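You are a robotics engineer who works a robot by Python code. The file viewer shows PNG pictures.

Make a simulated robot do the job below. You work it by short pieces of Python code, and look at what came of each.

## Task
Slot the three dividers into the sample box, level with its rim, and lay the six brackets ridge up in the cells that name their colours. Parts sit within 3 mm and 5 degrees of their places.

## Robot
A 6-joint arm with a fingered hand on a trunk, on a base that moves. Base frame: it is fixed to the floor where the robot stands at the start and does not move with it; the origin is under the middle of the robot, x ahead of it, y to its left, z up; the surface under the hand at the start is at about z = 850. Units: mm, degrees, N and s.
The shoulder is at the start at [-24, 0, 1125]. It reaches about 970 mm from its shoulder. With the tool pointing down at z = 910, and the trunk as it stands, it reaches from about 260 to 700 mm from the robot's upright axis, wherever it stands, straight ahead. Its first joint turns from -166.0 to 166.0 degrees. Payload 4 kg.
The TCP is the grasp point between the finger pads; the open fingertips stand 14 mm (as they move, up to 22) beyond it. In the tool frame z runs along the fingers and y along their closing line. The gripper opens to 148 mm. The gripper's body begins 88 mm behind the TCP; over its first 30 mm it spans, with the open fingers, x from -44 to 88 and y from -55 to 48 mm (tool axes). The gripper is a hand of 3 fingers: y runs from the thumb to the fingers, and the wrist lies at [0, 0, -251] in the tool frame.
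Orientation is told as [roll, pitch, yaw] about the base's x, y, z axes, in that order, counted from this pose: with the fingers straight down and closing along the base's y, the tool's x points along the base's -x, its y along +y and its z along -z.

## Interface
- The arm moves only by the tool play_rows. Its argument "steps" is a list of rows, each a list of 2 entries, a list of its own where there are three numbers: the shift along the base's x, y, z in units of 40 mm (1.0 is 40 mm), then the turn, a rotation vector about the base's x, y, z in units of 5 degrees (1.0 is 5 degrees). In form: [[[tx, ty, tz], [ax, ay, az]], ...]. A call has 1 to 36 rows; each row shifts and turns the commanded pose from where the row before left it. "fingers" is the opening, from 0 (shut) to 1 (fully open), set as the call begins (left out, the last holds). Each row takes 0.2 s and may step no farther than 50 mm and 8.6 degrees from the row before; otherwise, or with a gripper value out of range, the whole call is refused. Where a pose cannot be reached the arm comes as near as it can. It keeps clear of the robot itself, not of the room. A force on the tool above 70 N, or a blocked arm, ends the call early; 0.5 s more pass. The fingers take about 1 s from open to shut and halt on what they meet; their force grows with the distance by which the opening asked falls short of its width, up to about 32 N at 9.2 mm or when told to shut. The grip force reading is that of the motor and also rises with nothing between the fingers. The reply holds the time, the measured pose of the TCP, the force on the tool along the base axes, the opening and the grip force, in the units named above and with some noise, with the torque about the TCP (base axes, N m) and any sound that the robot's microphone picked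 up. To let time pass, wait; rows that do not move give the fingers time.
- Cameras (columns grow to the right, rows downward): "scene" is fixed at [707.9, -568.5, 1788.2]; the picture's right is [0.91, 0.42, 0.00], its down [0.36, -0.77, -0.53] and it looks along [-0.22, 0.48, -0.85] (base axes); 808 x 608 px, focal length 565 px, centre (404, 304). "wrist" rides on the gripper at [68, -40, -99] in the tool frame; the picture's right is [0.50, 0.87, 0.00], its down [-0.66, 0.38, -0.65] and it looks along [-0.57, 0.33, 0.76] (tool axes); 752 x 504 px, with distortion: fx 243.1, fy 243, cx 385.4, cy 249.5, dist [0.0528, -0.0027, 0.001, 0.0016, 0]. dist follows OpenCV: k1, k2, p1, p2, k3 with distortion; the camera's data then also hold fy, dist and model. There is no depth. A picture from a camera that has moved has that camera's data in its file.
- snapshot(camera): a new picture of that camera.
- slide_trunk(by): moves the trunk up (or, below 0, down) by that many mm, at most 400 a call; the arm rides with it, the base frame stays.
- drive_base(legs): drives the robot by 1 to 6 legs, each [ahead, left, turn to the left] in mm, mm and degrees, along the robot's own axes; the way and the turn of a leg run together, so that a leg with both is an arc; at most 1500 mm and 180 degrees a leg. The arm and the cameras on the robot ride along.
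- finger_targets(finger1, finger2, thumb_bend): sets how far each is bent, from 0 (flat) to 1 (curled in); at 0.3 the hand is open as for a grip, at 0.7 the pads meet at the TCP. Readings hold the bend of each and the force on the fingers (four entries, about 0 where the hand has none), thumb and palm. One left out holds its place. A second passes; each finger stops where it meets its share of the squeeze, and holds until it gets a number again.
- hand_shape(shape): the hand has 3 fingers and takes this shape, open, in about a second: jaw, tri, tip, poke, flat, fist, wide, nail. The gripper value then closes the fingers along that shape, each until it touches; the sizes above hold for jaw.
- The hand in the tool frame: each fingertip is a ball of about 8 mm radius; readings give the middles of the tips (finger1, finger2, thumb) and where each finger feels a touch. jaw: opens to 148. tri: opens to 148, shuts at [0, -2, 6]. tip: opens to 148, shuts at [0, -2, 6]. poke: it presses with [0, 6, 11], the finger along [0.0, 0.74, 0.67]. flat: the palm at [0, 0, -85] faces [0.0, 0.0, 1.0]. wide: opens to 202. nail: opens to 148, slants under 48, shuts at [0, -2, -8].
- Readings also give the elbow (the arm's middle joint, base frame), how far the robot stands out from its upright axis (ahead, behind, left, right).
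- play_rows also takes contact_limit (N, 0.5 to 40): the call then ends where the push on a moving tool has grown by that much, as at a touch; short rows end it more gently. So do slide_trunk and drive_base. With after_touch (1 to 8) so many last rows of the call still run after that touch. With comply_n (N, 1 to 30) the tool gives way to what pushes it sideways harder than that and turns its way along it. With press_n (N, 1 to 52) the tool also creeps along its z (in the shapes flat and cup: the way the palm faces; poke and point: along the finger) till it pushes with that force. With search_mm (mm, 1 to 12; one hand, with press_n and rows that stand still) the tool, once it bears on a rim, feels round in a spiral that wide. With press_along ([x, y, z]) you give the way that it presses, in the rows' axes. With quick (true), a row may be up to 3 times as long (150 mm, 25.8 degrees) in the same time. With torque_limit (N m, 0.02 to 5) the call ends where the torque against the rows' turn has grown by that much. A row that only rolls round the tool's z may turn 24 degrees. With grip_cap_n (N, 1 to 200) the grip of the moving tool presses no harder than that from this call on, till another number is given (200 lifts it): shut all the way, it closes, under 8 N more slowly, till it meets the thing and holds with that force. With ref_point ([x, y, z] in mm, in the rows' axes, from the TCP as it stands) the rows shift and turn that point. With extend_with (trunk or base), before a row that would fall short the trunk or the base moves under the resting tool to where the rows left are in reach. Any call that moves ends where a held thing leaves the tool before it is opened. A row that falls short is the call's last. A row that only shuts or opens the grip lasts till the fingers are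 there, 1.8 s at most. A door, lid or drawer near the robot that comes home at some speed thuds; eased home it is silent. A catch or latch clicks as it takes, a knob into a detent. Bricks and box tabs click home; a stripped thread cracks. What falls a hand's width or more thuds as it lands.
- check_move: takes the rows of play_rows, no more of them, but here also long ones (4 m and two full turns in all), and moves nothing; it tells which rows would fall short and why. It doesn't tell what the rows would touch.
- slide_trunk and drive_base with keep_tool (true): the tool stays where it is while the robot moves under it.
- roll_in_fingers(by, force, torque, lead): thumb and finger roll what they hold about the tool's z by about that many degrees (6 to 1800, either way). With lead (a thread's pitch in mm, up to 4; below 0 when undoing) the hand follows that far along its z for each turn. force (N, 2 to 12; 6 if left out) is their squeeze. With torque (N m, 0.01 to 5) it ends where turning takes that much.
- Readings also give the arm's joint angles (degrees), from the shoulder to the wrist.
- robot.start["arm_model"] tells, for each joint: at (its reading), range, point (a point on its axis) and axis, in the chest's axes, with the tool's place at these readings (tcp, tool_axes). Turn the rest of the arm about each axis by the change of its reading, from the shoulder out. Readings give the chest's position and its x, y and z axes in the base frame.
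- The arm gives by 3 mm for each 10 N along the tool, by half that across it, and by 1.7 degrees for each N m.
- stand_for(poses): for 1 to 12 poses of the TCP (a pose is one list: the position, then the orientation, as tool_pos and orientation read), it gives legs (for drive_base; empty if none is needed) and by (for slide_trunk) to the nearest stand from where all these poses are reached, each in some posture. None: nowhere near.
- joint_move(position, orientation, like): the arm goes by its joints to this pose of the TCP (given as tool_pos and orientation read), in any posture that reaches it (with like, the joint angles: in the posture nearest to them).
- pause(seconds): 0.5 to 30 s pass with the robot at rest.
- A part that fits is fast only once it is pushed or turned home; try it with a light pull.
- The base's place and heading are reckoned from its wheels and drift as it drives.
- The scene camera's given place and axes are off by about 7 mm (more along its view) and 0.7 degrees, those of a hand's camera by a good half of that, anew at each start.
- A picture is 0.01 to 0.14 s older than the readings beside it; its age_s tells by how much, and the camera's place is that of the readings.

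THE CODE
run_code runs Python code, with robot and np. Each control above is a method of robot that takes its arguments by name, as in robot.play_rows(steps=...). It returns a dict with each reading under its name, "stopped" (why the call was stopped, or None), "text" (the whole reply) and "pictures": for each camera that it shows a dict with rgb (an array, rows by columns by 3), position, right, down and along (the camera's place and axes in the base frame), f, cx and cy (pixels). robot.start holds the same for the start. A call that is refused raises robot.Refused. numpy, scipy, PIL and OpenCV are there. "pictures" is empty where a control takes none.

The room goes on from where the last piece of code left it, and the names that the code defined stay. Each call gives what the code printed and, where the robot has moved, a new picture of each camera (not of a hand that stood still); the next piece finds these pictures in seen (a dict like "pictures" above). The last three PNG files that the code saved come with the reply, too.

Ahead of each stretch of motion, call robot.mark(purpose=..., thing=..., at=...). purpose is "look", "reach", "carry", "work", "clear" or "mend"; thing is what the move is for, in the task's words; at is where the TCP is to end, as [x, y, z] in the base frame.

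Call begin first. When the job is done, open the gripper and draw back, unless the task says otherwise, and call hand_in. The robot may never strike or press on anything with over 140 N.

Request:
begin()

```text
The code runs in /workdir/runs/start0.
time_s: 0.0
tool_pos: [343.4, 27.7, 1094.6]
orientation: [0.1, 0.0, 0.0]
contact_force: [-0.8, 0.2, -0.6]
ft_torque: [-0.02, 0.03, 0.0]
grip_width: 147.8
finger_force: 0.1
shape: jaw
bend: [0.3, 0.3, 0.3]
finger forces: [0.0, 0.1, 0.0, 0.0, 0.1, 0.0]
fingertips: [[71.1, 41.9, 6.4], [-71.3, 40.1, 6.2], [-0.3, -81.4, 5.0]]
joint angles: [-4.6, -4.6, 0.0, 119.3, -0.7, 57.8, -85.0]
elbow: [35.1, 1.2, 1495.9]
trunk travel left (down, up): [-275.0, 42.0]
robot x, y, heading: [-0.7, -2.7, -0.1]
stands out: [427.0, 278.0, 346.0, 260.0]
chest position: [-54.4, -0.1, 1129.4]
chest axes: [[0.9912, 0.0, -0.1322], [0.0, 1.0, 0.0], [0.1322, 0.0, 0.9912]]
at 0 s; pictures: scene, wrist
```

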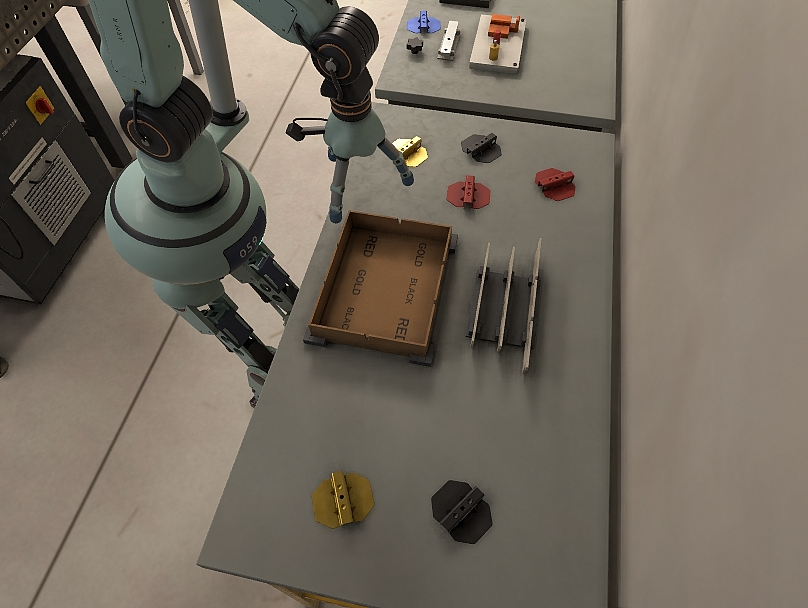

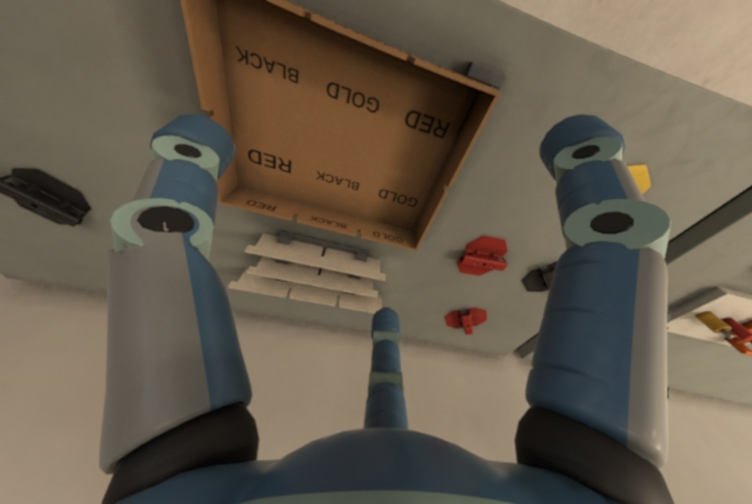

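```python
import numpy as np, cv2, json
from PIL import Image
s=robot.start
print(s.keys())
for k,v in s.items():
    if k!='pictures': print(k, v)
for c,p in s['pictures'].items():
    print(c,{k:v for k,v in p.items() if k!='rgb'})
def crop(img,x0,y0,x1,y1,sc,name):
    im=Image.fromarray(np.asarray(img)[y0:y1,x0:x1]).resize(((x1-x0)*sc,(y1-y0)*sc),Image.BICUBIC)
    im.save(name)
crop(s['pictures']['scene']['rgb'],290,190,570,390,5,'a.png')
crop(s['pictures']['wrist']['rgb'],160,0,520,330,4,'b.png')
crop(s['pictures']['scene']['rgb'],380,110,600,230,6,'c.png')
```

```text
dict_keys(['stopped', 'text', 'time_s', 'tool_pos', 'orientation', 'contact_force', 'ft_torque', 'grip_width', 'finger_force', 'shape', 'bend', 'finger forces', 'fingertips', 'joint angles', 'elbow', 'trunk travel left (down, up)', 'robot x, y, heading', 'stands out', 'chest position', 'chest axes', 'pictures', 'arm_model'])
stopped None
text time_s: 0.0
tool_pos: [343.4, 27.7, 1094.6]
orientation: [0.1, 0.0, 0.0]
contact_force: [-0.8, 0.2, -0.6]
ft_torque: [-0.02, 0.03, 0.0]
grip_width: 147.8
finger_force: 0.1
shape: jaw
bend: [0.3, 0.3, 0.3]
finger forces: [0.0, 0.1, 0.0, 0.0, 0.1, 0.0]
fingertips: [[71.1, 41.9, 6.4], [-71.3, 40.1, 6.2], [-0.3, -81.4, 5.0]]
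joint angles: [-4.6, -4.6, 0.0, 119.3, -0.7, 57.8, -85.0]
elbow: [35.1, 1.2, 1495.9]
trunk travel left (down, up): [-275.0, 42.0]
robot x, y, heading: [-0.7, -2.7, -0.1]
stands out: [427.0, 278.0, 346.0, 260.0]
chest position: [-54.4, -0.1, 1129.4]
chest axes: [[0.9912, 0.0, -0.1322], [0.0, 1.0, 0.0], [0.1322, 0.0, 0.9912]]
time_s 0.0
tool_pos [343.4, 27.7, 1094.6]
orientation [0.1, 0.0, 0.0]
contact_force [-0.8, 0.2, -0.6]
ft_torque [-0.02, 0.03, 0.0]
grip_width 147.8
finger_force 0.1
shape jaw
bend [0.3, 0.3, 0.3]
finger forces [0.0, 0.1, 0.0, 0.0, 0.1, 0.0]
fingertips [[71.1, 41.9, 6.4], [-71.3, 40.1, 6.2], [-0.3, -81.4, 5.0]]
joint angles [-4.6, -4.6, 0.0, 119.3, -0.7, 57.8, -85.0]
elbow [35.1, 1.2, 1495.9]
trunk travel left (down, up) [-275.0, 42.0]
robot x, y, heading [-0.7, -2.7, -0.1]
stands out [427.0, 278.0, 346.0, 260.0]
chest position [-54.4, -0.1, 1129.4]
chest axes [[0.9912, 0.0, -0.1322], [0.0, 1.0, 0.0], [0.1322, 0.0, 0.9912]]
arm_model {'at': [-4.62, -4.62, 0.0, 119.28, -0.72, 57.76, -85.03], 'range': [[-164.0, 164.0], [-84.0, 118.0], [0.0, 0.0], [2.0, 147.0], [-164.0, 164.0], [-115.0, 115.0], [-172.0, 172.0]], 'point': [[30.0, 0.0, -167.5], [30.0, 0.0, 0.0], [21.0, -0.7, 112.0], [37.7, 0.6, 376.2], [153.7, 10.0, 364.6], [366.6, 27.2, 266.6], [375.9, 27.2, 197.2]], 'axis': [[0.0, 0.0, -1.0], [-0.0806, 0.9967, 0.0], [0.0, 0.0, 0.0], [-0.0806, 0.9967, 0.0], [0.9058, 0.0733, -0.4173], [-0.0859, 0.9962, -0.0114], [0.1323, 0.0, -0.9912]], 'slides': [False, False, False, False, False, False, False], 'tcp': [399.8, 27.2, 18.1], 'tool_axes': [[-0.9912, 0.0, -0.1323], [0.0, 1.0, 0.0], [0.1323, 0.0, -0.9912]]}
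scene {'position': array([ 707.9, -568.5, 1788.2]), 'right': array([0.9067, 0.4218, 0.    ]), 'down': array([ 0.3587, -0.7712, -0.5259]), 'along': array([-0.2218,  0.4769, -0.8505]), 'f': 564.9, 'cx': 404.0, 'cy': 304.0, 'age_s': 0.078}
wrist {'position': array([ 277. ,  -12.1, 1193.1]), 'right': array([-0.4996,  0.8663, -0.001 ]), 'down': array([0.6555, 0.3788, 0.6533]), 'along': array([ 0.5663,  0.3256, -0.7571]), 'f': 243.1, 'cx': 385.4, 'cy': 249.5, 'fy': 243.0, 'dist': array([ 0.0528, -0.0027,  0.001 ,  0.0016,  0.    ]), 'model': 'radial', 'age_s': 0.05}
at 0 s; pictures: a.png, b.png, c.png
```

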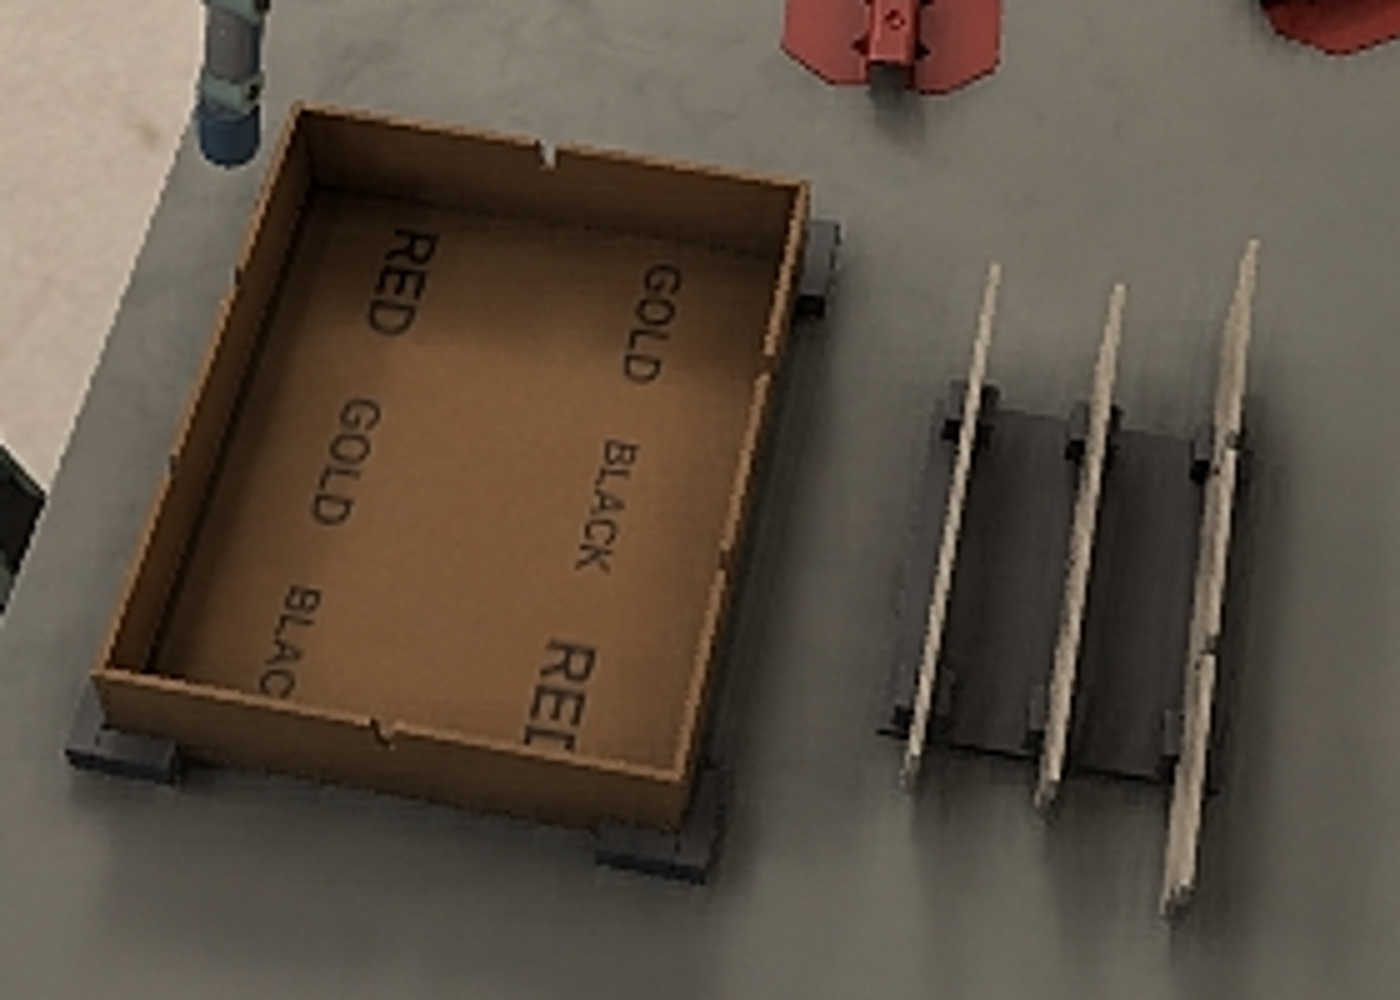

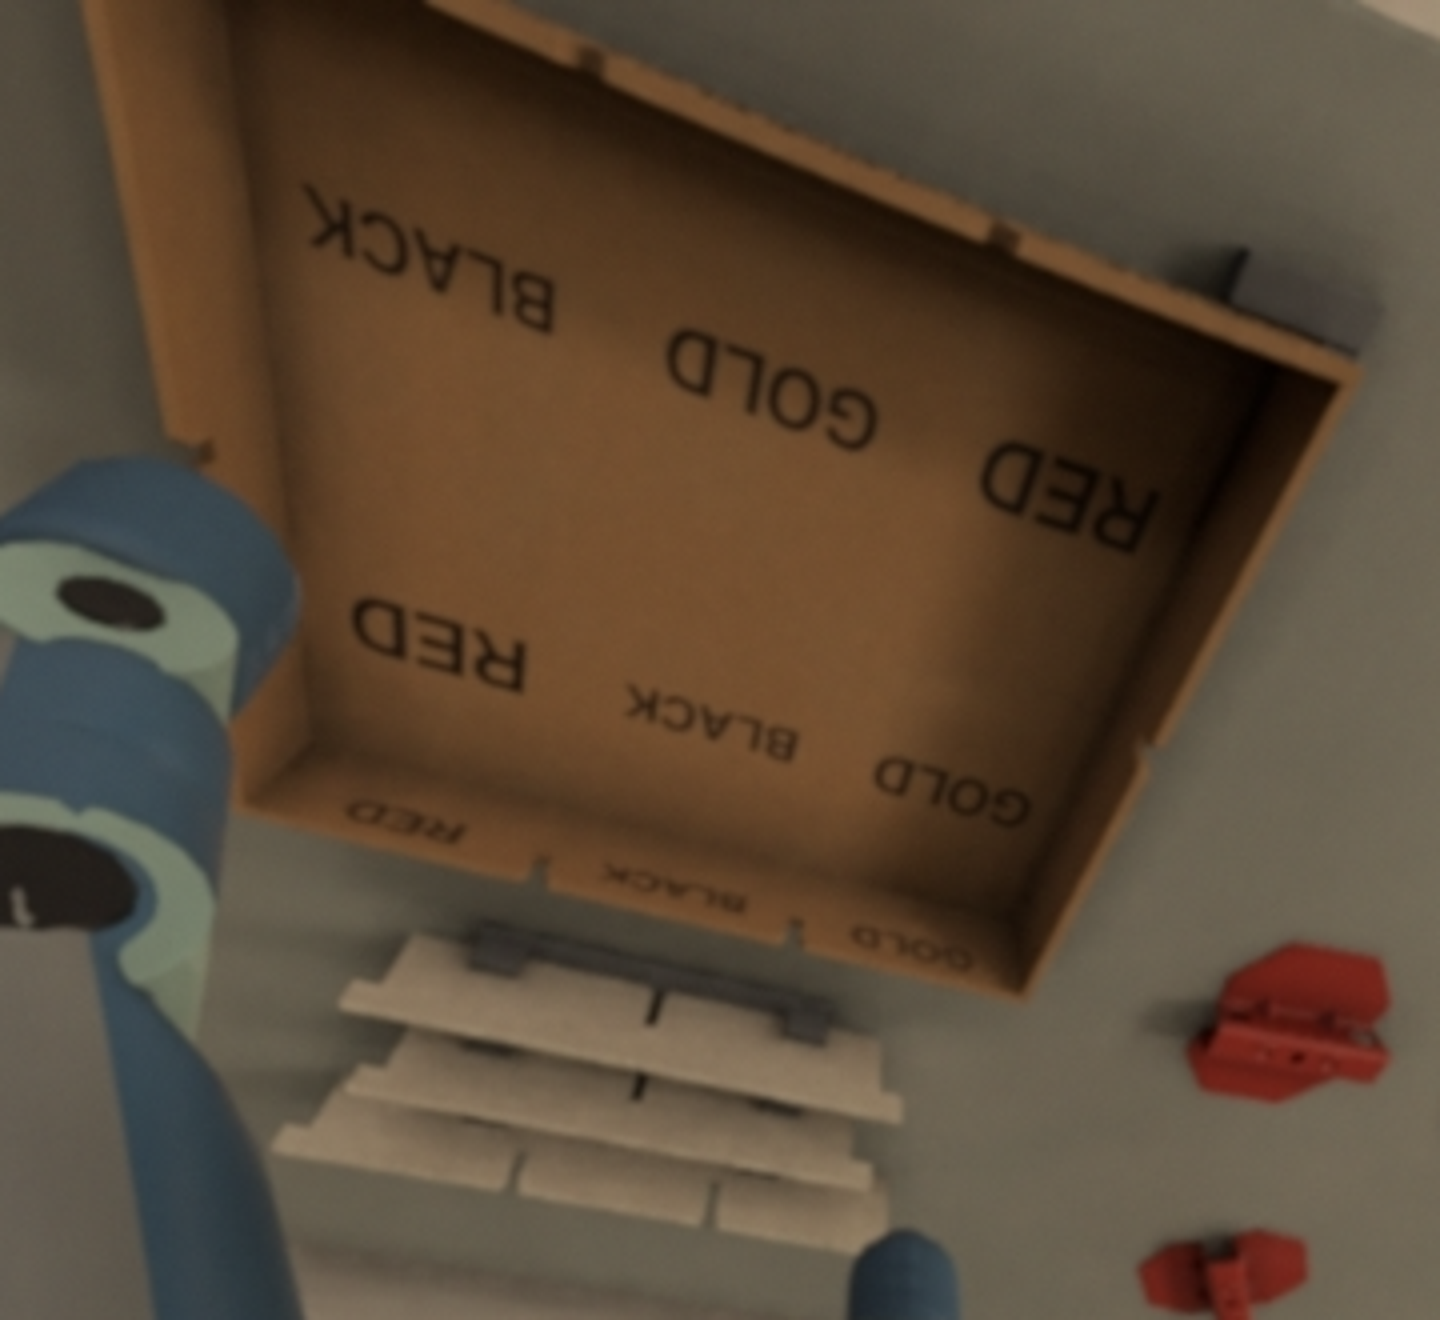

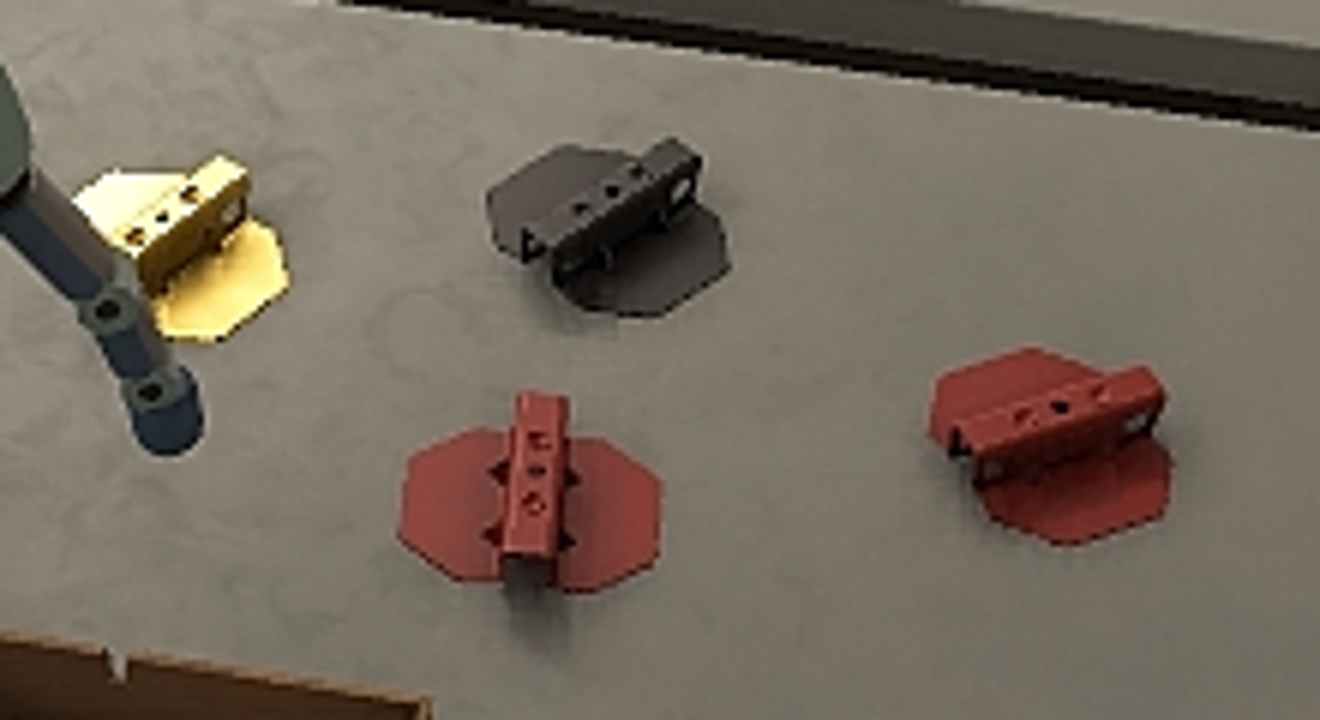

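```python
from scipy.spatial.transform import Rotation as Rot
from scipy.optimize import least_squares
def snap(cam,n=6):
    ps=[]
    for i in range(n):
        r=robot.snapshot(camera=cam)
        ps.append(r['pictures'][cam])
    p=dict(ps[-1]); p['rgb']=np.clip(np.mean([q['rgb'].astype(float) for q in ps],0)+.5,0,255).astype(np.uint8)
    for k in ['position','right','down','along']:
        p[k]=np.mean([q[k] for q in ps],0)
    return p
r=robot.snapshot(camera='scene'); print(r.keys(), r['text'])
S0=snap('scene',8); W0=snap('wrist',8)
def camR(p):
    M=np.array([p['right'],p['down'],p['along']]).T
    u,_,vt=np.linalg.svd(M); return u@vt
def KD(p):
    K=np.array([[p['f'],0,p['cx']],[0,p.get('fy',p['f']),p['cy']],[0,0,1.]])
    return K,np.array(p.get('dist',np.zeros(5)),float)
def ray(p,uv):
    K,D=KD(p)
    n=cv2.undistortPointsIter(np.array(uv,float).reshape(-1,1,2),K,D,None,None,(3,50,1e-9)).reshape(-1,2)
    d=np.c_[n,np.ones(len(n))]@camR(p).T
    return d/np.linalg.norm(d,axis=1)[:,None]
def onz(p,uv,z):
    d=ray(p,uv); o=np.array(p['position'])
    return o+d*((z-o[2])/d[:,2])[:,None]
def proj(p,P):
    K,D=KD(p); P=np.array(P,float).reshape(-1,3)
    c=(P-p['position'])@camR(p)
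    uv,_=cv2.projectPoints(c,np.zeros(3),np.zeros(3),K,D)
    return uv.reshape(-1,2)
def tri(obs):
    A=np.zeros((3,3));b=np.zeros(3)
    for p,uv in obs:
        d=ray(p,uv)[0];M=np.eye(3)-np.outer(d,d);A+=M;b+=M@p['position']
    X=np.linalg.solve(A,b)
    return X,[np.round(proj(p,X)[0]-uv,1) for p,uv in obs]
def crop(img,x0,y0,x1,y1,sc,name,gamma=1.0,grid=10,pts=None,lines=None):
    if isinstance(img,dict): img=img['rgb']
    a=np.asarray(img)[y0:y1,x0:x1].astype(float)/255
    a=(a**gamma*255).astype(np.uint8)
    im=cv2.resize(a,None,fx=sc,fy=sc,interpolation=cv2.INTER_CUBIC)
    T=lambda u,v:(int(round(((u-x0+.5)*sc-.5)*16)),int(round(((v-y0+.5)*sc-.5)*16)))
    if grid:
        for u in range((x0//grid+1)*grid,x1,grid):
            x=int((u-x0+.5)*sc); cv2.line(im,(x,0),(x,8),(255,255,0),1)
            if (u//grid)%2==0 or grid*sc>45: cv2.putText(im,str(u),(x-14,22),0,.42,(255,255,0),1,cv2.LINE_AA)
        for v in range((y0//grid+1)*grid,y1,grid):
            y=int((v-y0+.5)*sc); cv2.line(im,(0,y),(8,y),(255,255,0),1)
            if (v//grid)%2==0 or grid*sc>45: cv2.putText(im,str(v),(10,y+4),0,.42,(255,255,0),1,cv2.LINE_AA)
    if pts is not None:
        for u,v in pts: cv2.circle(im,T(u,v),3*16,(0,255,255),1,cv2.LINE_AA,4)
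    if lines is not None:
        for L in lines:
            for a,b in zip(L[:-1],L[1:]):
                if np.all(np.abs(np.r_[a,b])<5000): cv2.line(im,T(*a),T(*b),(0,255,0),1,cv2.LINE_AA,4)
    Image.fromarray(im).save(name)
crop(S0,295,200,475,375,7,'a.png',.7)
crop(S0,455,225,560,385,8,'b.png',.7)
crop(W0,215,190,430,325,7,'c.png',.7)
```

```text
dict_keys(['stopped', 'text', 'taken', 'pictures']) taken
at 0 s; pictures: a.png, b.png, c.png
```

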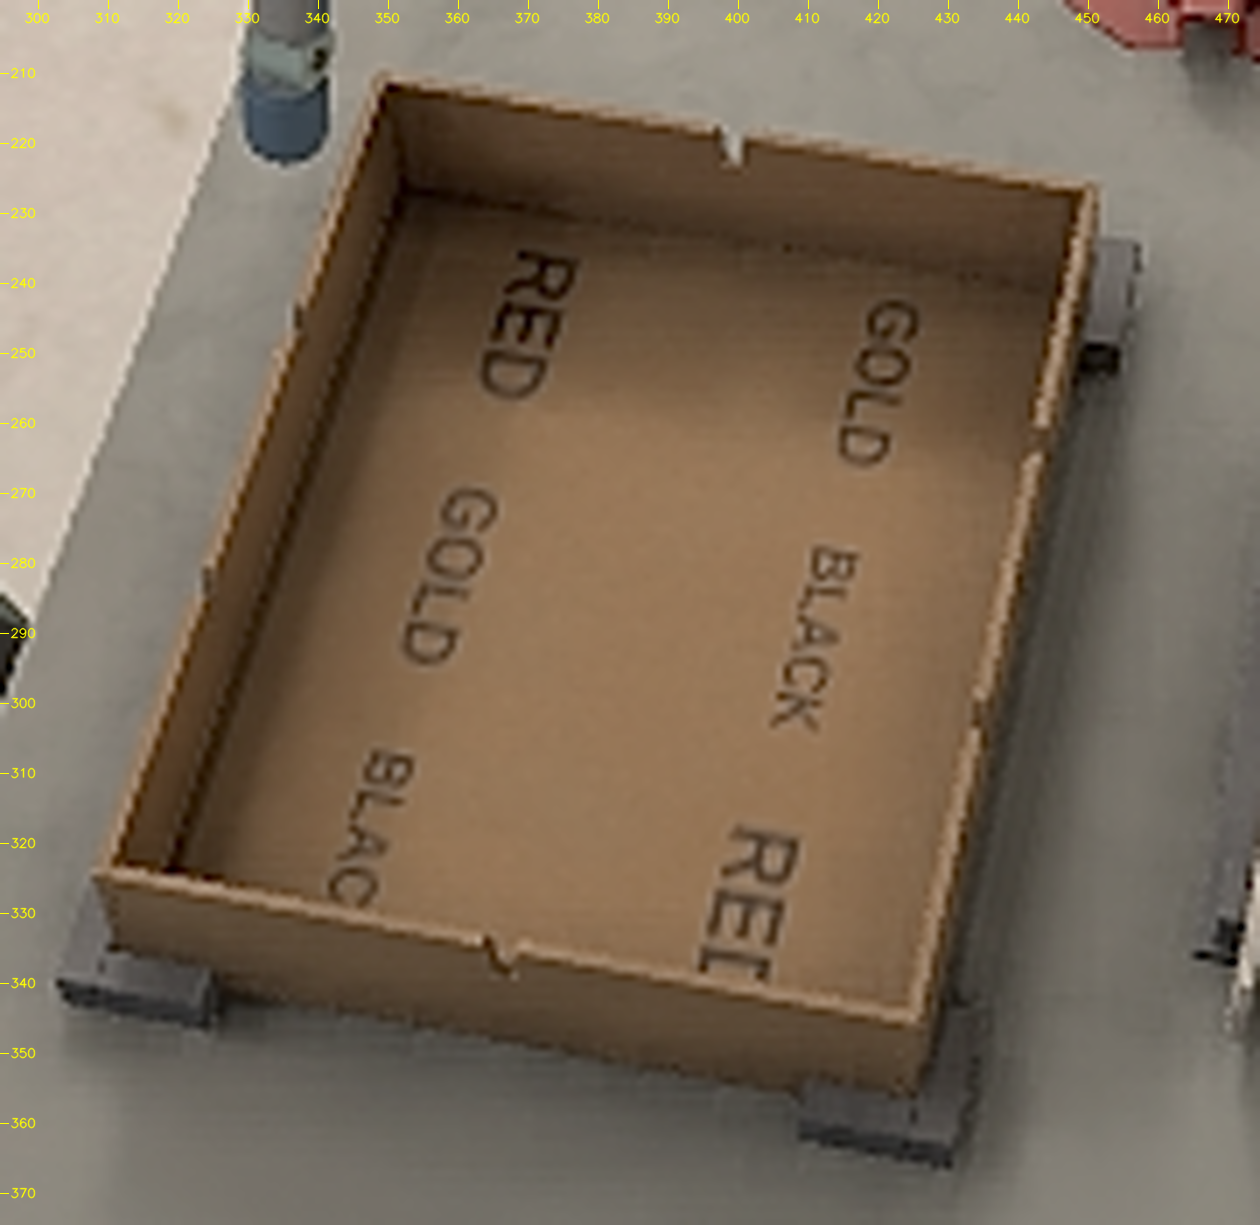

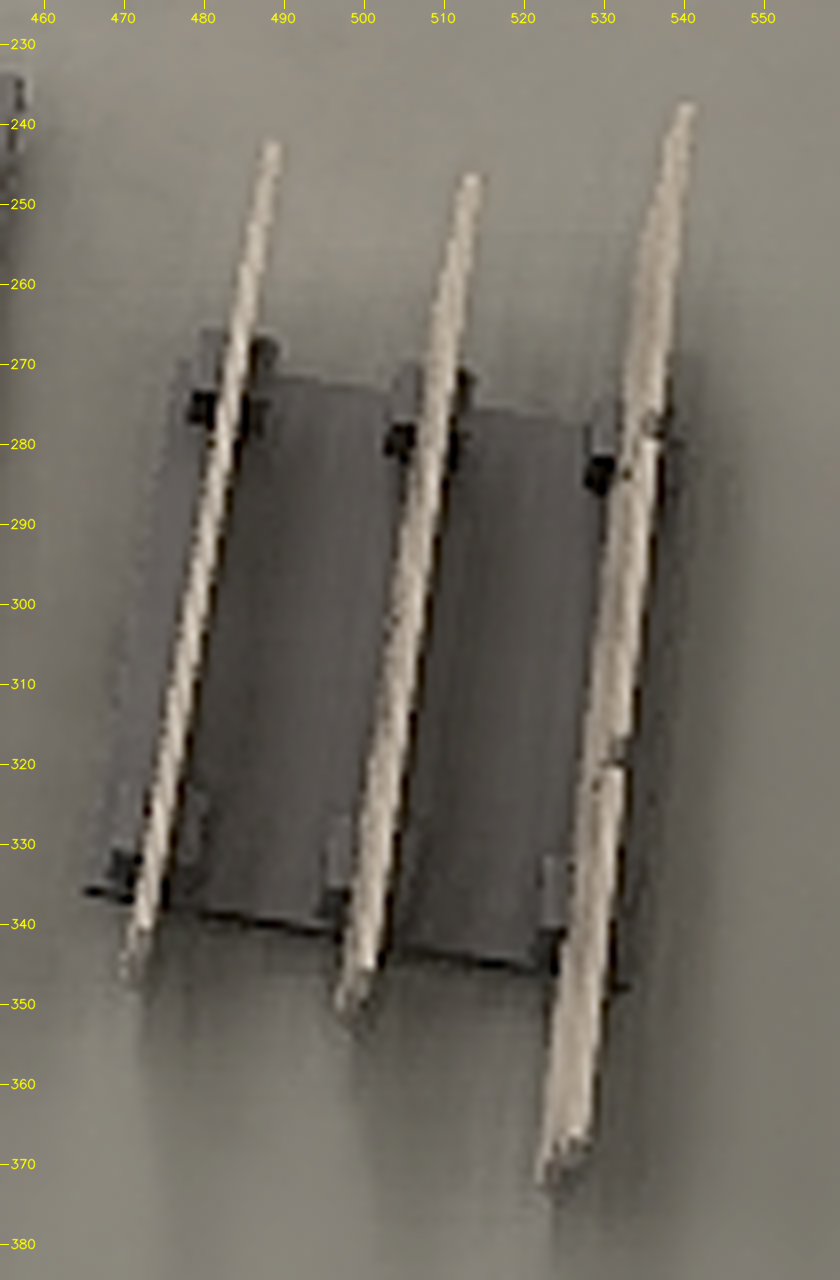

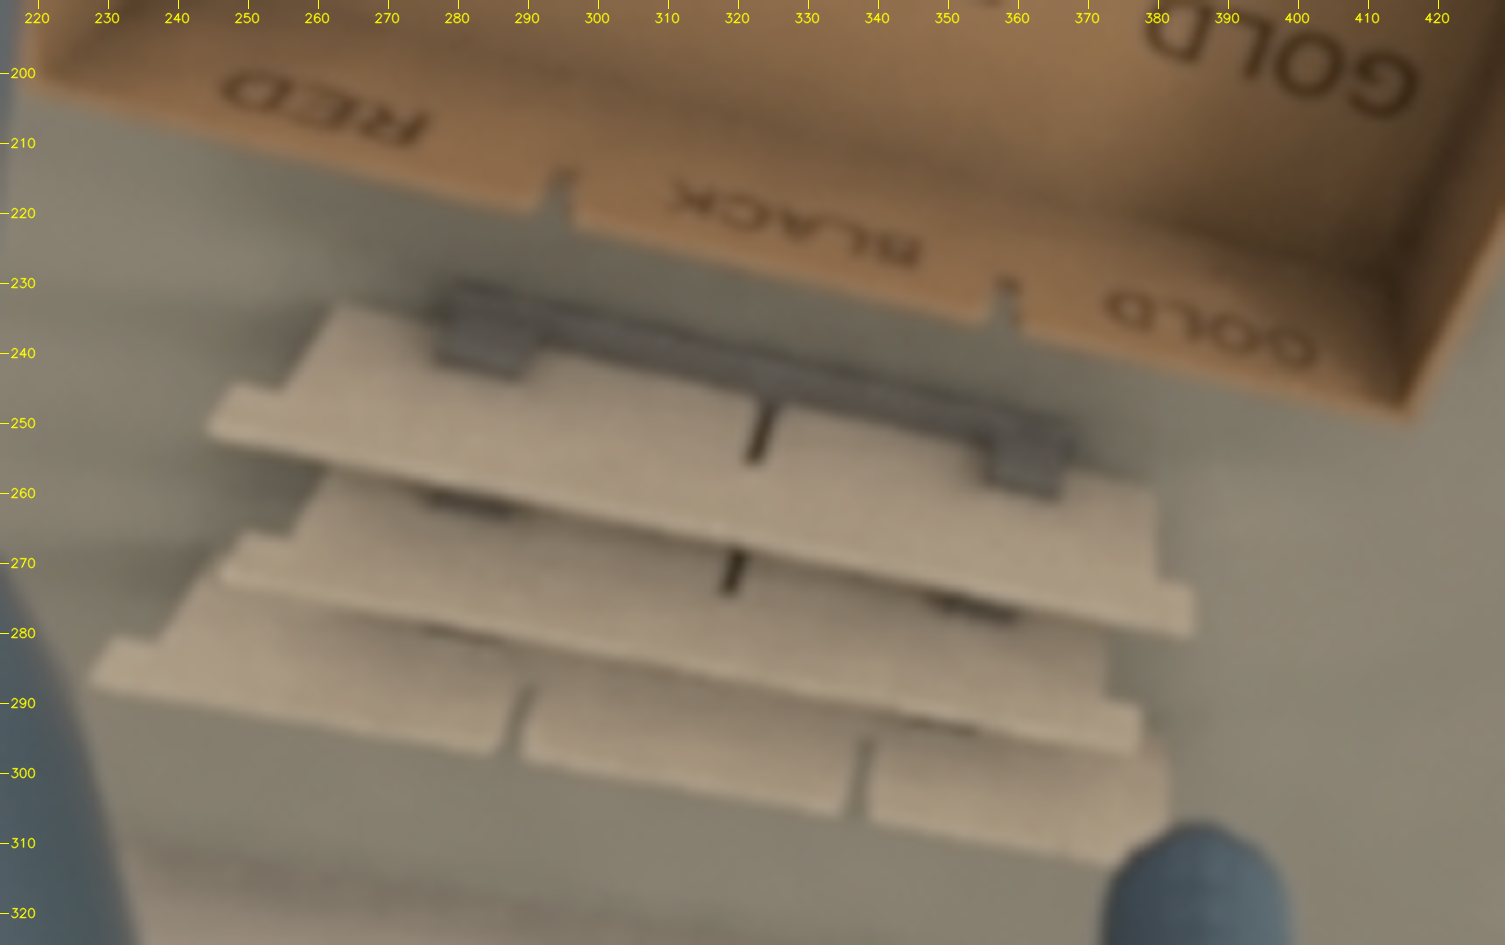

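```python
np.set_printoptions(precision=1,suppress=True,linewidth=150)
def px(x,y,x0,y0,sc): return np.array([x0+(x+.5)/sc-.5,y0+(y+.5)/sc-.5])
A=lambda x,y:px(x,y,295,200,7); B=lambda x,y:px(x,y,455,225,8); C=lambda x,y:px(x,y,215,190,7)
Wb=lambda x,y:px(x,y,160,0,4)
prs={'far-left corner':(A(1100,184),C(1412,425)),
'near-left corner':(A(379,73),Wb(1360,372)),
'notch L':(A(730,130),Wb(1152,755)),
'notch farL':(A(1040,440),C(1003,330)),
'notch farR':(A(981,712),C(555,218)),
'notch nearL':(A(298,318),Wb(1003,236)),
'notch nearR':(A(207,583),Wb(590,62)),
'notch R':(A(498,948),Wb(175,440)),
's1 L':(B(273,142),C(1194,638)),
's1 R':(B(143,925),C(206,434)),
's2 L':(B(472,174),C(1140,754)),
's2 R':(B(367,965),C(218,580)),
'l R':(B(576,1135),C(89,685)),
'l slotL':(B(654,425),C(855,818)),
'l slotR':(B(616,750),C(510,758)),
}
for k,(a,b) in prs.items():
    X,e=tri([(S0,a),(W0,b)]); print(k,X,e)
for z in (900,905,910):
    print(z,onz(S0,[A(379,73),A(1100,184),A(922,1024),A(92,877)],z))
crop(S0,295,455,510,555,7,'a.png',.7)
crop(S0,385,120,590,220,7,'b.png',.7)
crop(W0,170,0,520,260,4,'c.png',.7)
```

```text
far-left corner [481.2 160.6 882.3] [array([ 1.6, -2.7]), array([-2.3, -3. ])]
near-left corner [254.4 126.8 851. ] [array([ 1.1, -0.7]), array([-0.4, -2.7])]
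notch L [370.5 139.4 872.3] [array([ 1.6, -2. ]), array([-1.9, -3.3])]
notch farL [502.8  64.  884.4] [array([ 1.8, -2. ]), array([-1.7, -2.8])]
notch farR [523.7 -30.1 886.1] [array([ 1.2, -0.9]), array([-1. , -1.7])]
notch nearL [281.8  20.3 864.4] [array([-0.3,  0.1]), array([0.1, 0.8])]
notch nearR [306.1 -79.2 874.4] [array([-1.3,  0.1]), array([0.9, 4. ])]
notch R [ 434.9 -152.1  882.9] [array([-1.2,  0.4]), array([1.4, 2.4])]
s1 L [566.5 148.9 888.2] [array([ 1.8, -3.1]), array([-2.3, -3.1])]
s1 R [618.8 -81.1 892. ] [array([ 1. , -0.8]), array([-0.9, -1.3])]
s2 L [615.2 159.6 889. ] [array([ 1.7, -3.1]), array([-2.1, -2.9])]
s2 R [667.7 -69.8 892.6] [array([ 0.9, -0.9]), array([-0.8, -1.1])]
l R [723.2 -90.7 894. ] [array([ 1. , -0.9]), array([-0.7, -1. ])]
l slotL [680.5 102.6 891. ] [array([ 1.6, -2.5]), array([-1.6, -2.3])]
l slotR [701.    9.9 892.2] [array([ 1.6, -2. ]), array([-1.3, -2. ])]
900 [[ 276.9   87.9  900. ]
 [ 485.4  138.6  900. ]
 [ 548.7 -132.8  900. ]
 [ 337.2 -184.1  900. ]]
905 [[ 279.3   84.2  905. ]
 [ 486.6  134.6  905. ]
 [ 549.6 -135.2  905. ]
 [ 339.3 -186.3  905. ]]
910 [[ 281.8   80.5  910. ]
 [ 487.9  130.6  910. ]
 [ 550.5 -137.7  910. ]
 [ 341.3 -188.4  910. ]]
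at 0 s; pictures: a.png, b.png, c.png
```

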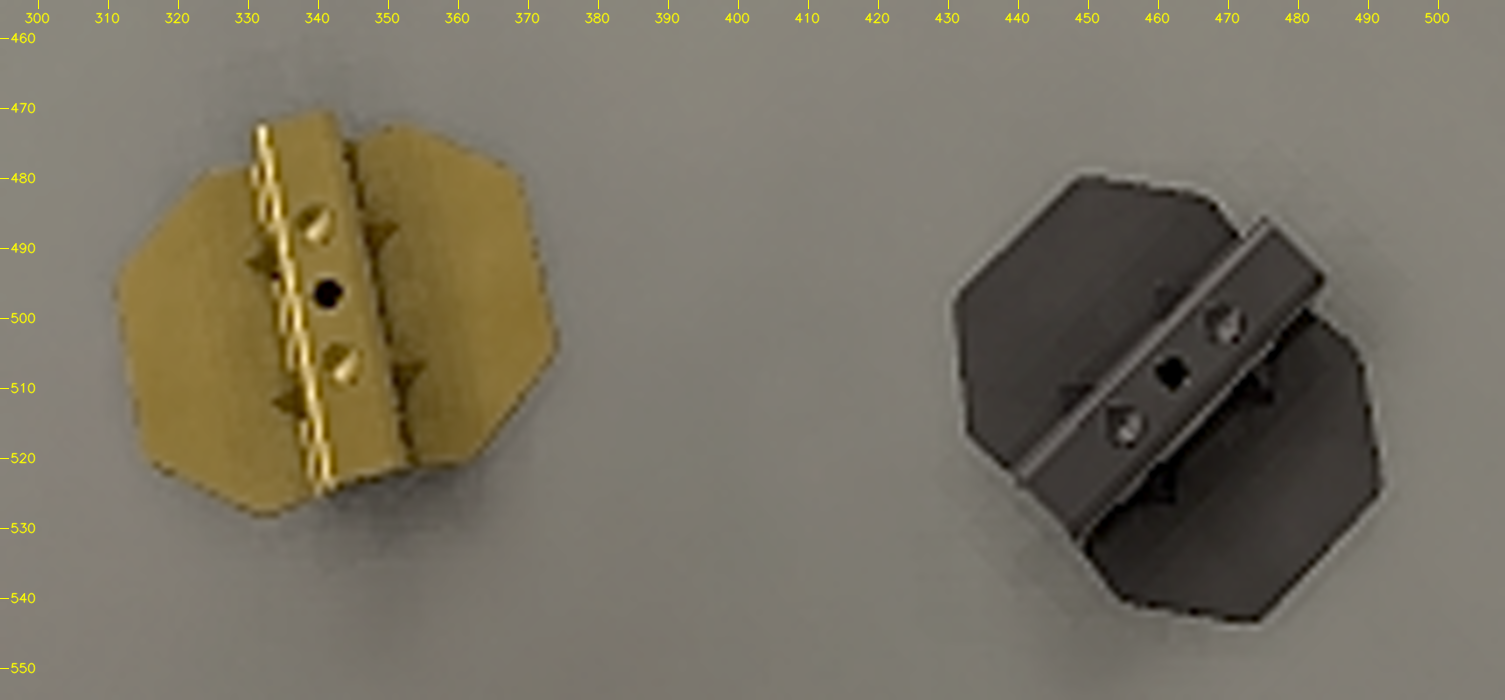

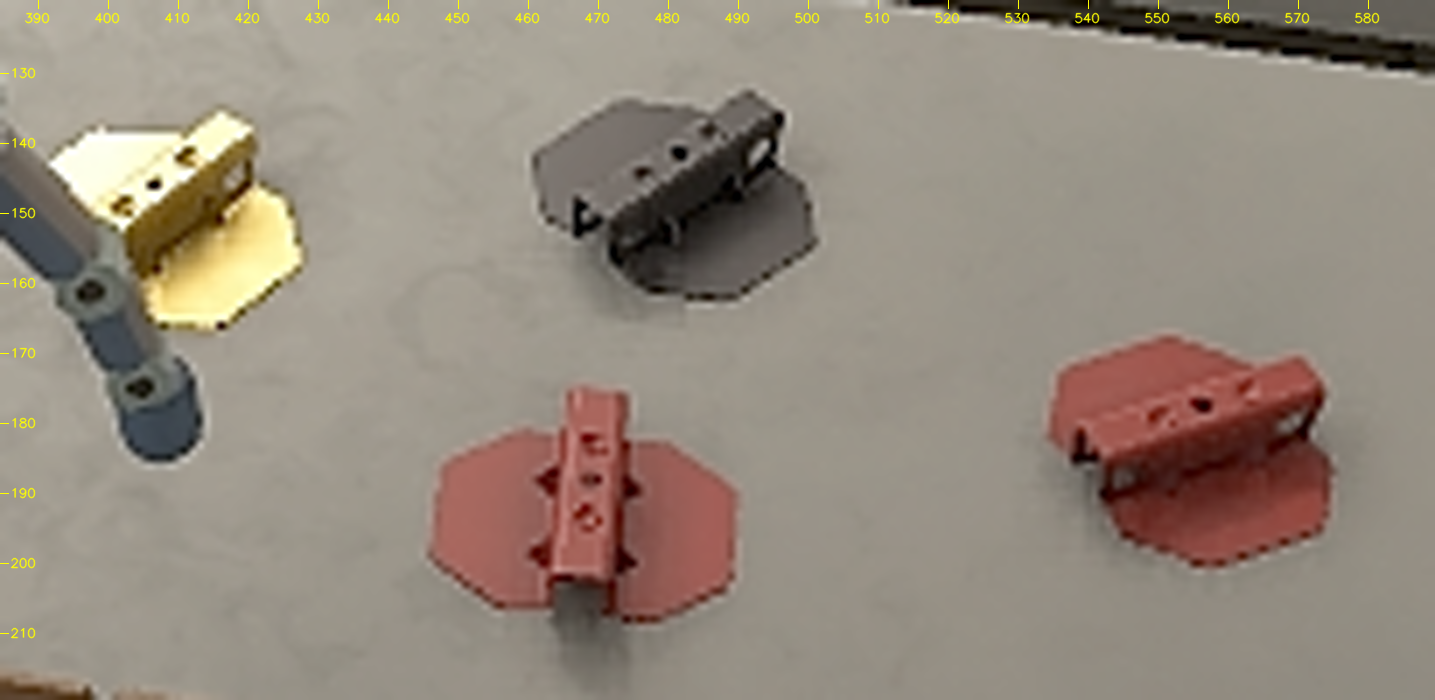

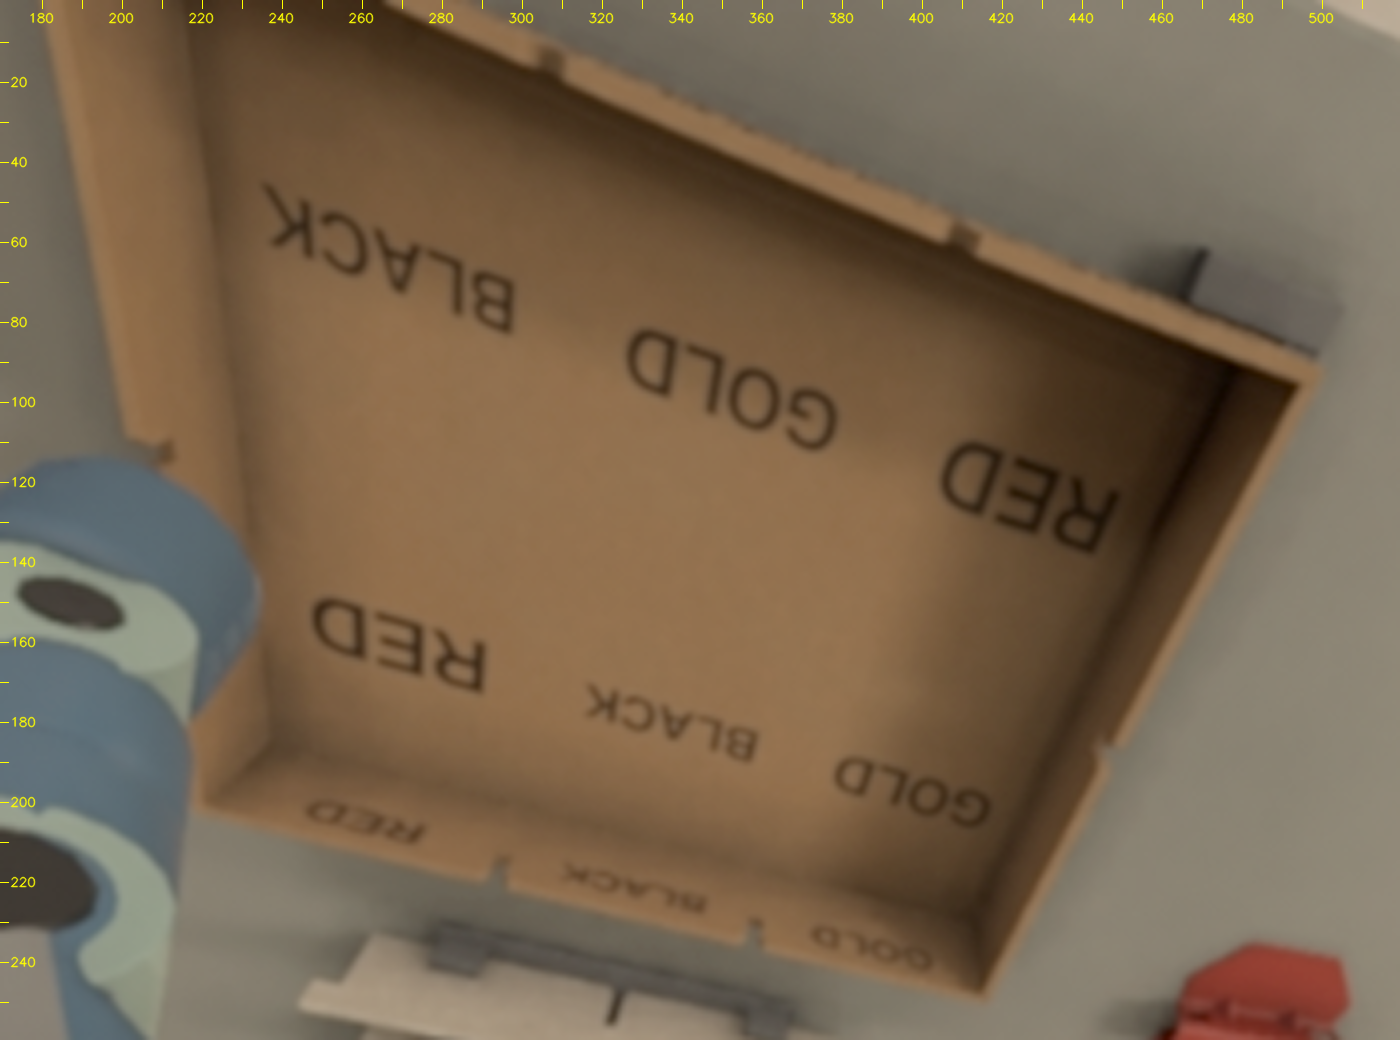

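```python
Ga=lambda x,y:px(x,y,295,455,7); Gb=lambda x,y:px(x,y,385,120,7)
print('gold R',onz(S0,[Ga(207,173),Ga(113,285),Ga(147,460),Ga(268,520),Ga(470,460),Ga(560,347),Ga(522,175),Ga(398,120)],851))
print('black R',onz(S0,[Ga(1083,173),Ga(952,300),Ga(968,435),Ga(1120,600),Ga(1257,622),Ga(1383,490),Ga(1360,352),Ga(1213,197)],851))
print('ridge gold',onz(S0,[Ga(328,293),Ga(255,123),Ga(333,110),Ga(408,467),Ga(320,492)],872))
print('ridge black',onz(S0,[Ga(1171,373)],872))
print('left',onz(S0,[Gb(154,184),Gb(680,153),Gb(591,480),Gb(1202,405)],872))
print('table',onz(S0,[[197,565],[300,300],[376,104],[613,134]],850))
def chk(pos,yaw):
    d=(np.array(pos)-s['tool_pos'])/40
    r=robot.check_move(steps=[[d.tolist(),[0,0,yaw/5]]]); print(pos,yaw,r['text'])
chk([680,30,900],-77)
chk([680,30,980],-77)
chk([610,-390,865],-100)
chk([650,370,865],-50)
chk([380,-130,865],-77)
chk([330,50,865],-77)
print(robot.stand_for(poses=[[680,30,900,0,0,-77],[680,30,980,0,0,-77],[610,-390,865,0,0,-100],[650,370,865,0,0,-50],[330,50,865,0,0,-77]])['text'])
```

```text
gold R [[ 487.2 -404.   851. ]
 [ 480.1 -435.4  851. ]
 [ 506.2 -465.5  851. ]
 [ 537.  -465.2  851. ]
 [ 572.2 -434.8  851. ]
 [ 579.6 -404.3  851. ]
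 [ 554.2 -373.3  851. ]
 [ 522.  -374.2  851. ]]
black R [[ 672.9 -317.6  851. ]
 [ 656.7 -356.9  851. ]
 [ 671.8 -382.6  851. ]
 [ 716.1 -400.4  851. ]
 [ 745.3 -391.8  851. ]
 [ 760.9 -354.1  851. ]
 [ 745.8 -328.2  851. ]
 [ 702.5 -309.9  851. ]]
ridge gold [[ 529.9 -419.5  872. ]
 [ 496.6 -393.1  872. ]
 [ 511.5 -382.9  872. ]
 [ 563.5 -444.9  872. ]
 [ 548.4 -457.6  872. ]]
ridge black [[ 708.3 -355.6  872. ]]
left [[293.5 336.5 872. ]
 [445.4 423.3 872. ]
 [472.2 274.8 872. ]
 [635.7 386.1 872. ]]
table [[ 374.7 -597.7  850. ]
 [ 274.4 -120.1  850. ]
 [ 151.8  461.   850. ]
 [ 715.6  603.8  850. ]]
[680, 30, 900] -77 every row is in reach
fingertips at the last pose, as now bent (base frame): [[705.0, 108.0, 894.0], [737.0, -30.0, 894.0], [601.0, 11.0, 894.0]]
[680, 30, 980] -77 every row is in reach
fingertips at the last pose, as now bent (base frame): [[705.0, 108.0, 974.0], [737.0, -30.0, 974.0], [601.0, 11.0, 974.0]]
[610, -390, 865] -100 would fall short: row 1 (row 1: the arm is stretched; short by 27.0 mm and 5.0 degrees; no clear posture reaches the last pose from here; it does with the base 100.0 mm ahead and 0.0 to the left; it does with the tool turned by [-5.0, -30.0, 0.0] degrees about the base axes; with extend_with the robot looks for a place from which the rows are in reach)
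fingertips at the last pose, as now bent (base frame): [[664.0, -328.0, 859.0], [639.0, -468.0, 859.0], [530.0, -376.0, 859.0]]
[650, 370, 865] -50 would fall short: row 1 (row 1: the arm is stretched; short by 55.0 mm and 6.0 degrees; no clear posture reaches the last pose from here; it does with the base 200.0 mm ahead and 0.0 to the left; it does with the tool turned by [19.0, -23.0, 0.0] degrees about the base axes; with extend_with the robot looks for a place from which the rows are in reach)
fingertips at the last pose, as now bent (base frame): [[637.0, 450.0, 859.0], [728.0, 341.0, 859.0], [588.0, 317.0, 859.0]]
[380, -130, 865] -77 every row is in reach
fingertips at the last pose, as now bent (base frame): [[405.0, -52.0, 859.0], [437.0, -190.0, 859.0], [301.0, -149.0, 859.0]]
[330, 50, 865] -77 every row is in reach
fingertips at the last pose, as now bent (base frame): [[355.0, 128.0, 859.0], [387.0, -10.0, 859.0], [251.0, 31.0, 859.0]]
legs: [[300.0, -150.0, 0.0], [0.0, 0.0, 15.0]]
by: -200.0
at 0 s; pictures: scene, wrist
```

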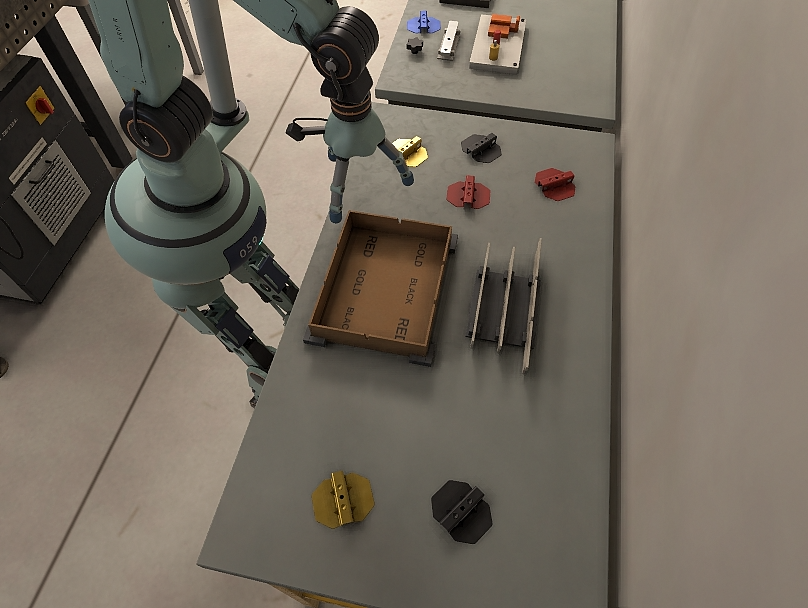

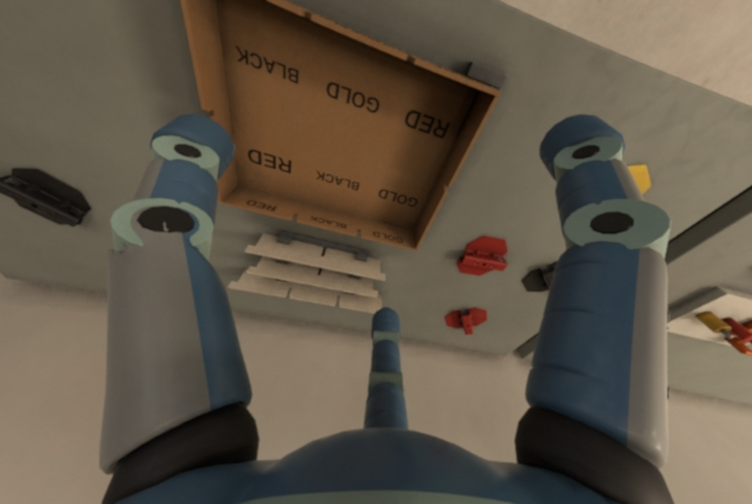

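```python
R0=np.diag([-1.,1,-1])
def Rof(o): return Rot.from_euler('xyz',o,degrees=True)
last=dict(s)
cmd={'p':np.array(s['tool_pos'],float),'R':Rof([0,0,0])}
def rows_to(wps,vmax=36.,wmax=7.,ease=True,start=None):
    # wps: list of (pos,[r,p,y]); smooth path through them
    p=cmd['p'] if start is None else np.array(start[0],float); R=cmd['R'] if start is None else Rof(start[1])
    Ps=[p]+[np.array(w[0],float) for w in wps]; Rs=[R]+[Rof(w[1]) for w in wps]
    T=[0]
    for i in range(1,len(Ps)):
        T.append(T[-1]+max(np.linalg.norm(Ps[i]-Ps[i-1])/vmax,np.degrees((Rs[i]*Rs[i-1].inv()).magnitude())/wmax,1e-3))
    from scipy.spatial.transform import Slerp
    sl=Slerp(T,Rot.concatenate(Rs))
    n=int(np.ceil(T[-1]))+(2 if ease and T[-1]>2 else 0); n=max(n,1)
    w=np.ones(n)
    if ease and T[-1]>2: w[0]=w[-1]=.35; w[1]=w[-2]=.75
    ts=np.r_[0,np.cumsum(w)]/w.sum()*T[-1]; ts[-1]=T[-1]
    PP=np.array([np.interp(ts,T,[q[k] for q in Ps]) for k in range(3)]).T; RR=sl(ts)
    return [[((PP[i+1]-PP[i])/40).tolist(),((RR[i+1]*RR[i].inv()).as_rotvec(degrees=True)/5).tolist()] for i in range(n)]
def show(r,keys=('stopped','time_s','tool_pos','orientation','contact_force','ft_torque','grip_width','finger_force','fingertips','finger forces')):
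    print({k:r.get(k) for k in keys})
    ex=[l for l in r['text'].split('\n') if l.split(':')[0] not in s.keys()]
    if ex: print(ex)
def go(wps,vmax=36.,wmax=7.,ease=True,hold=0,quiet=False,**kw):
    global last
    rows=rows_to(wps,vmax,wmax,ease)+[[[0,0,0],[0,0,0]]]*hold
    r=robot.play_rows(steps=rows,**kw); last=r
    if r['stopped']:
        cmd['p']=np.array(r['tool_pos'],float); cmd['R']=Rof(r['orientation'])
    else:
        cmd['p']=np.array(wps[-1][0],float); cmd['R']=Rof(wps[-1][1])
    if not quiet: show(r)
    return r
views={}
def view(name,n=6,cam='wrist'):
    p=snap(cam,n); p['state']={k:v for k,v in last.items() if k not in('pictures','text','arm_model')}; views[name]=p; return p
views['S0']=S0; views['W0']=W0; W0['state']={k:v for k,v in s.items() if k not in('pictures','text','arm_model')}
robot.mark(purpose='reach',thing='long divider',at=[676,40,895])
go([([455,32,1045],[0,0,-30])])
W1=view('W1'); S1=view('S1',cam='scene')
crop(W1,0,0,752,504,2,'a.png',.7,grid=50)
```

```text
{'stopped': None, 'time_s': 1.9, 'tool_pos': [455.6, 31.9, 1044.7], 'orientation': [0.1, -0.1, -30.0], 'contact_force': [0.0, -0.7, 1.5], 'ft_torque': [-0.02, -0.02, 0.0], 'grip_width': 147.8, 'finger_force': 0.0, 'fingertips': [[71.1, 41.9, 6.4], [-71.3, 40.1, 6.2], [-0.3, -81.4, 5.0]], 'finger forces': [0.0, 0.1, 0.0, 0.1, 0.0, 0.0]}
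["joints allow a turn about the tool's z of: [220.0, -110.0]"]
at 2 s; pictures: scene, wrist, a.png
```

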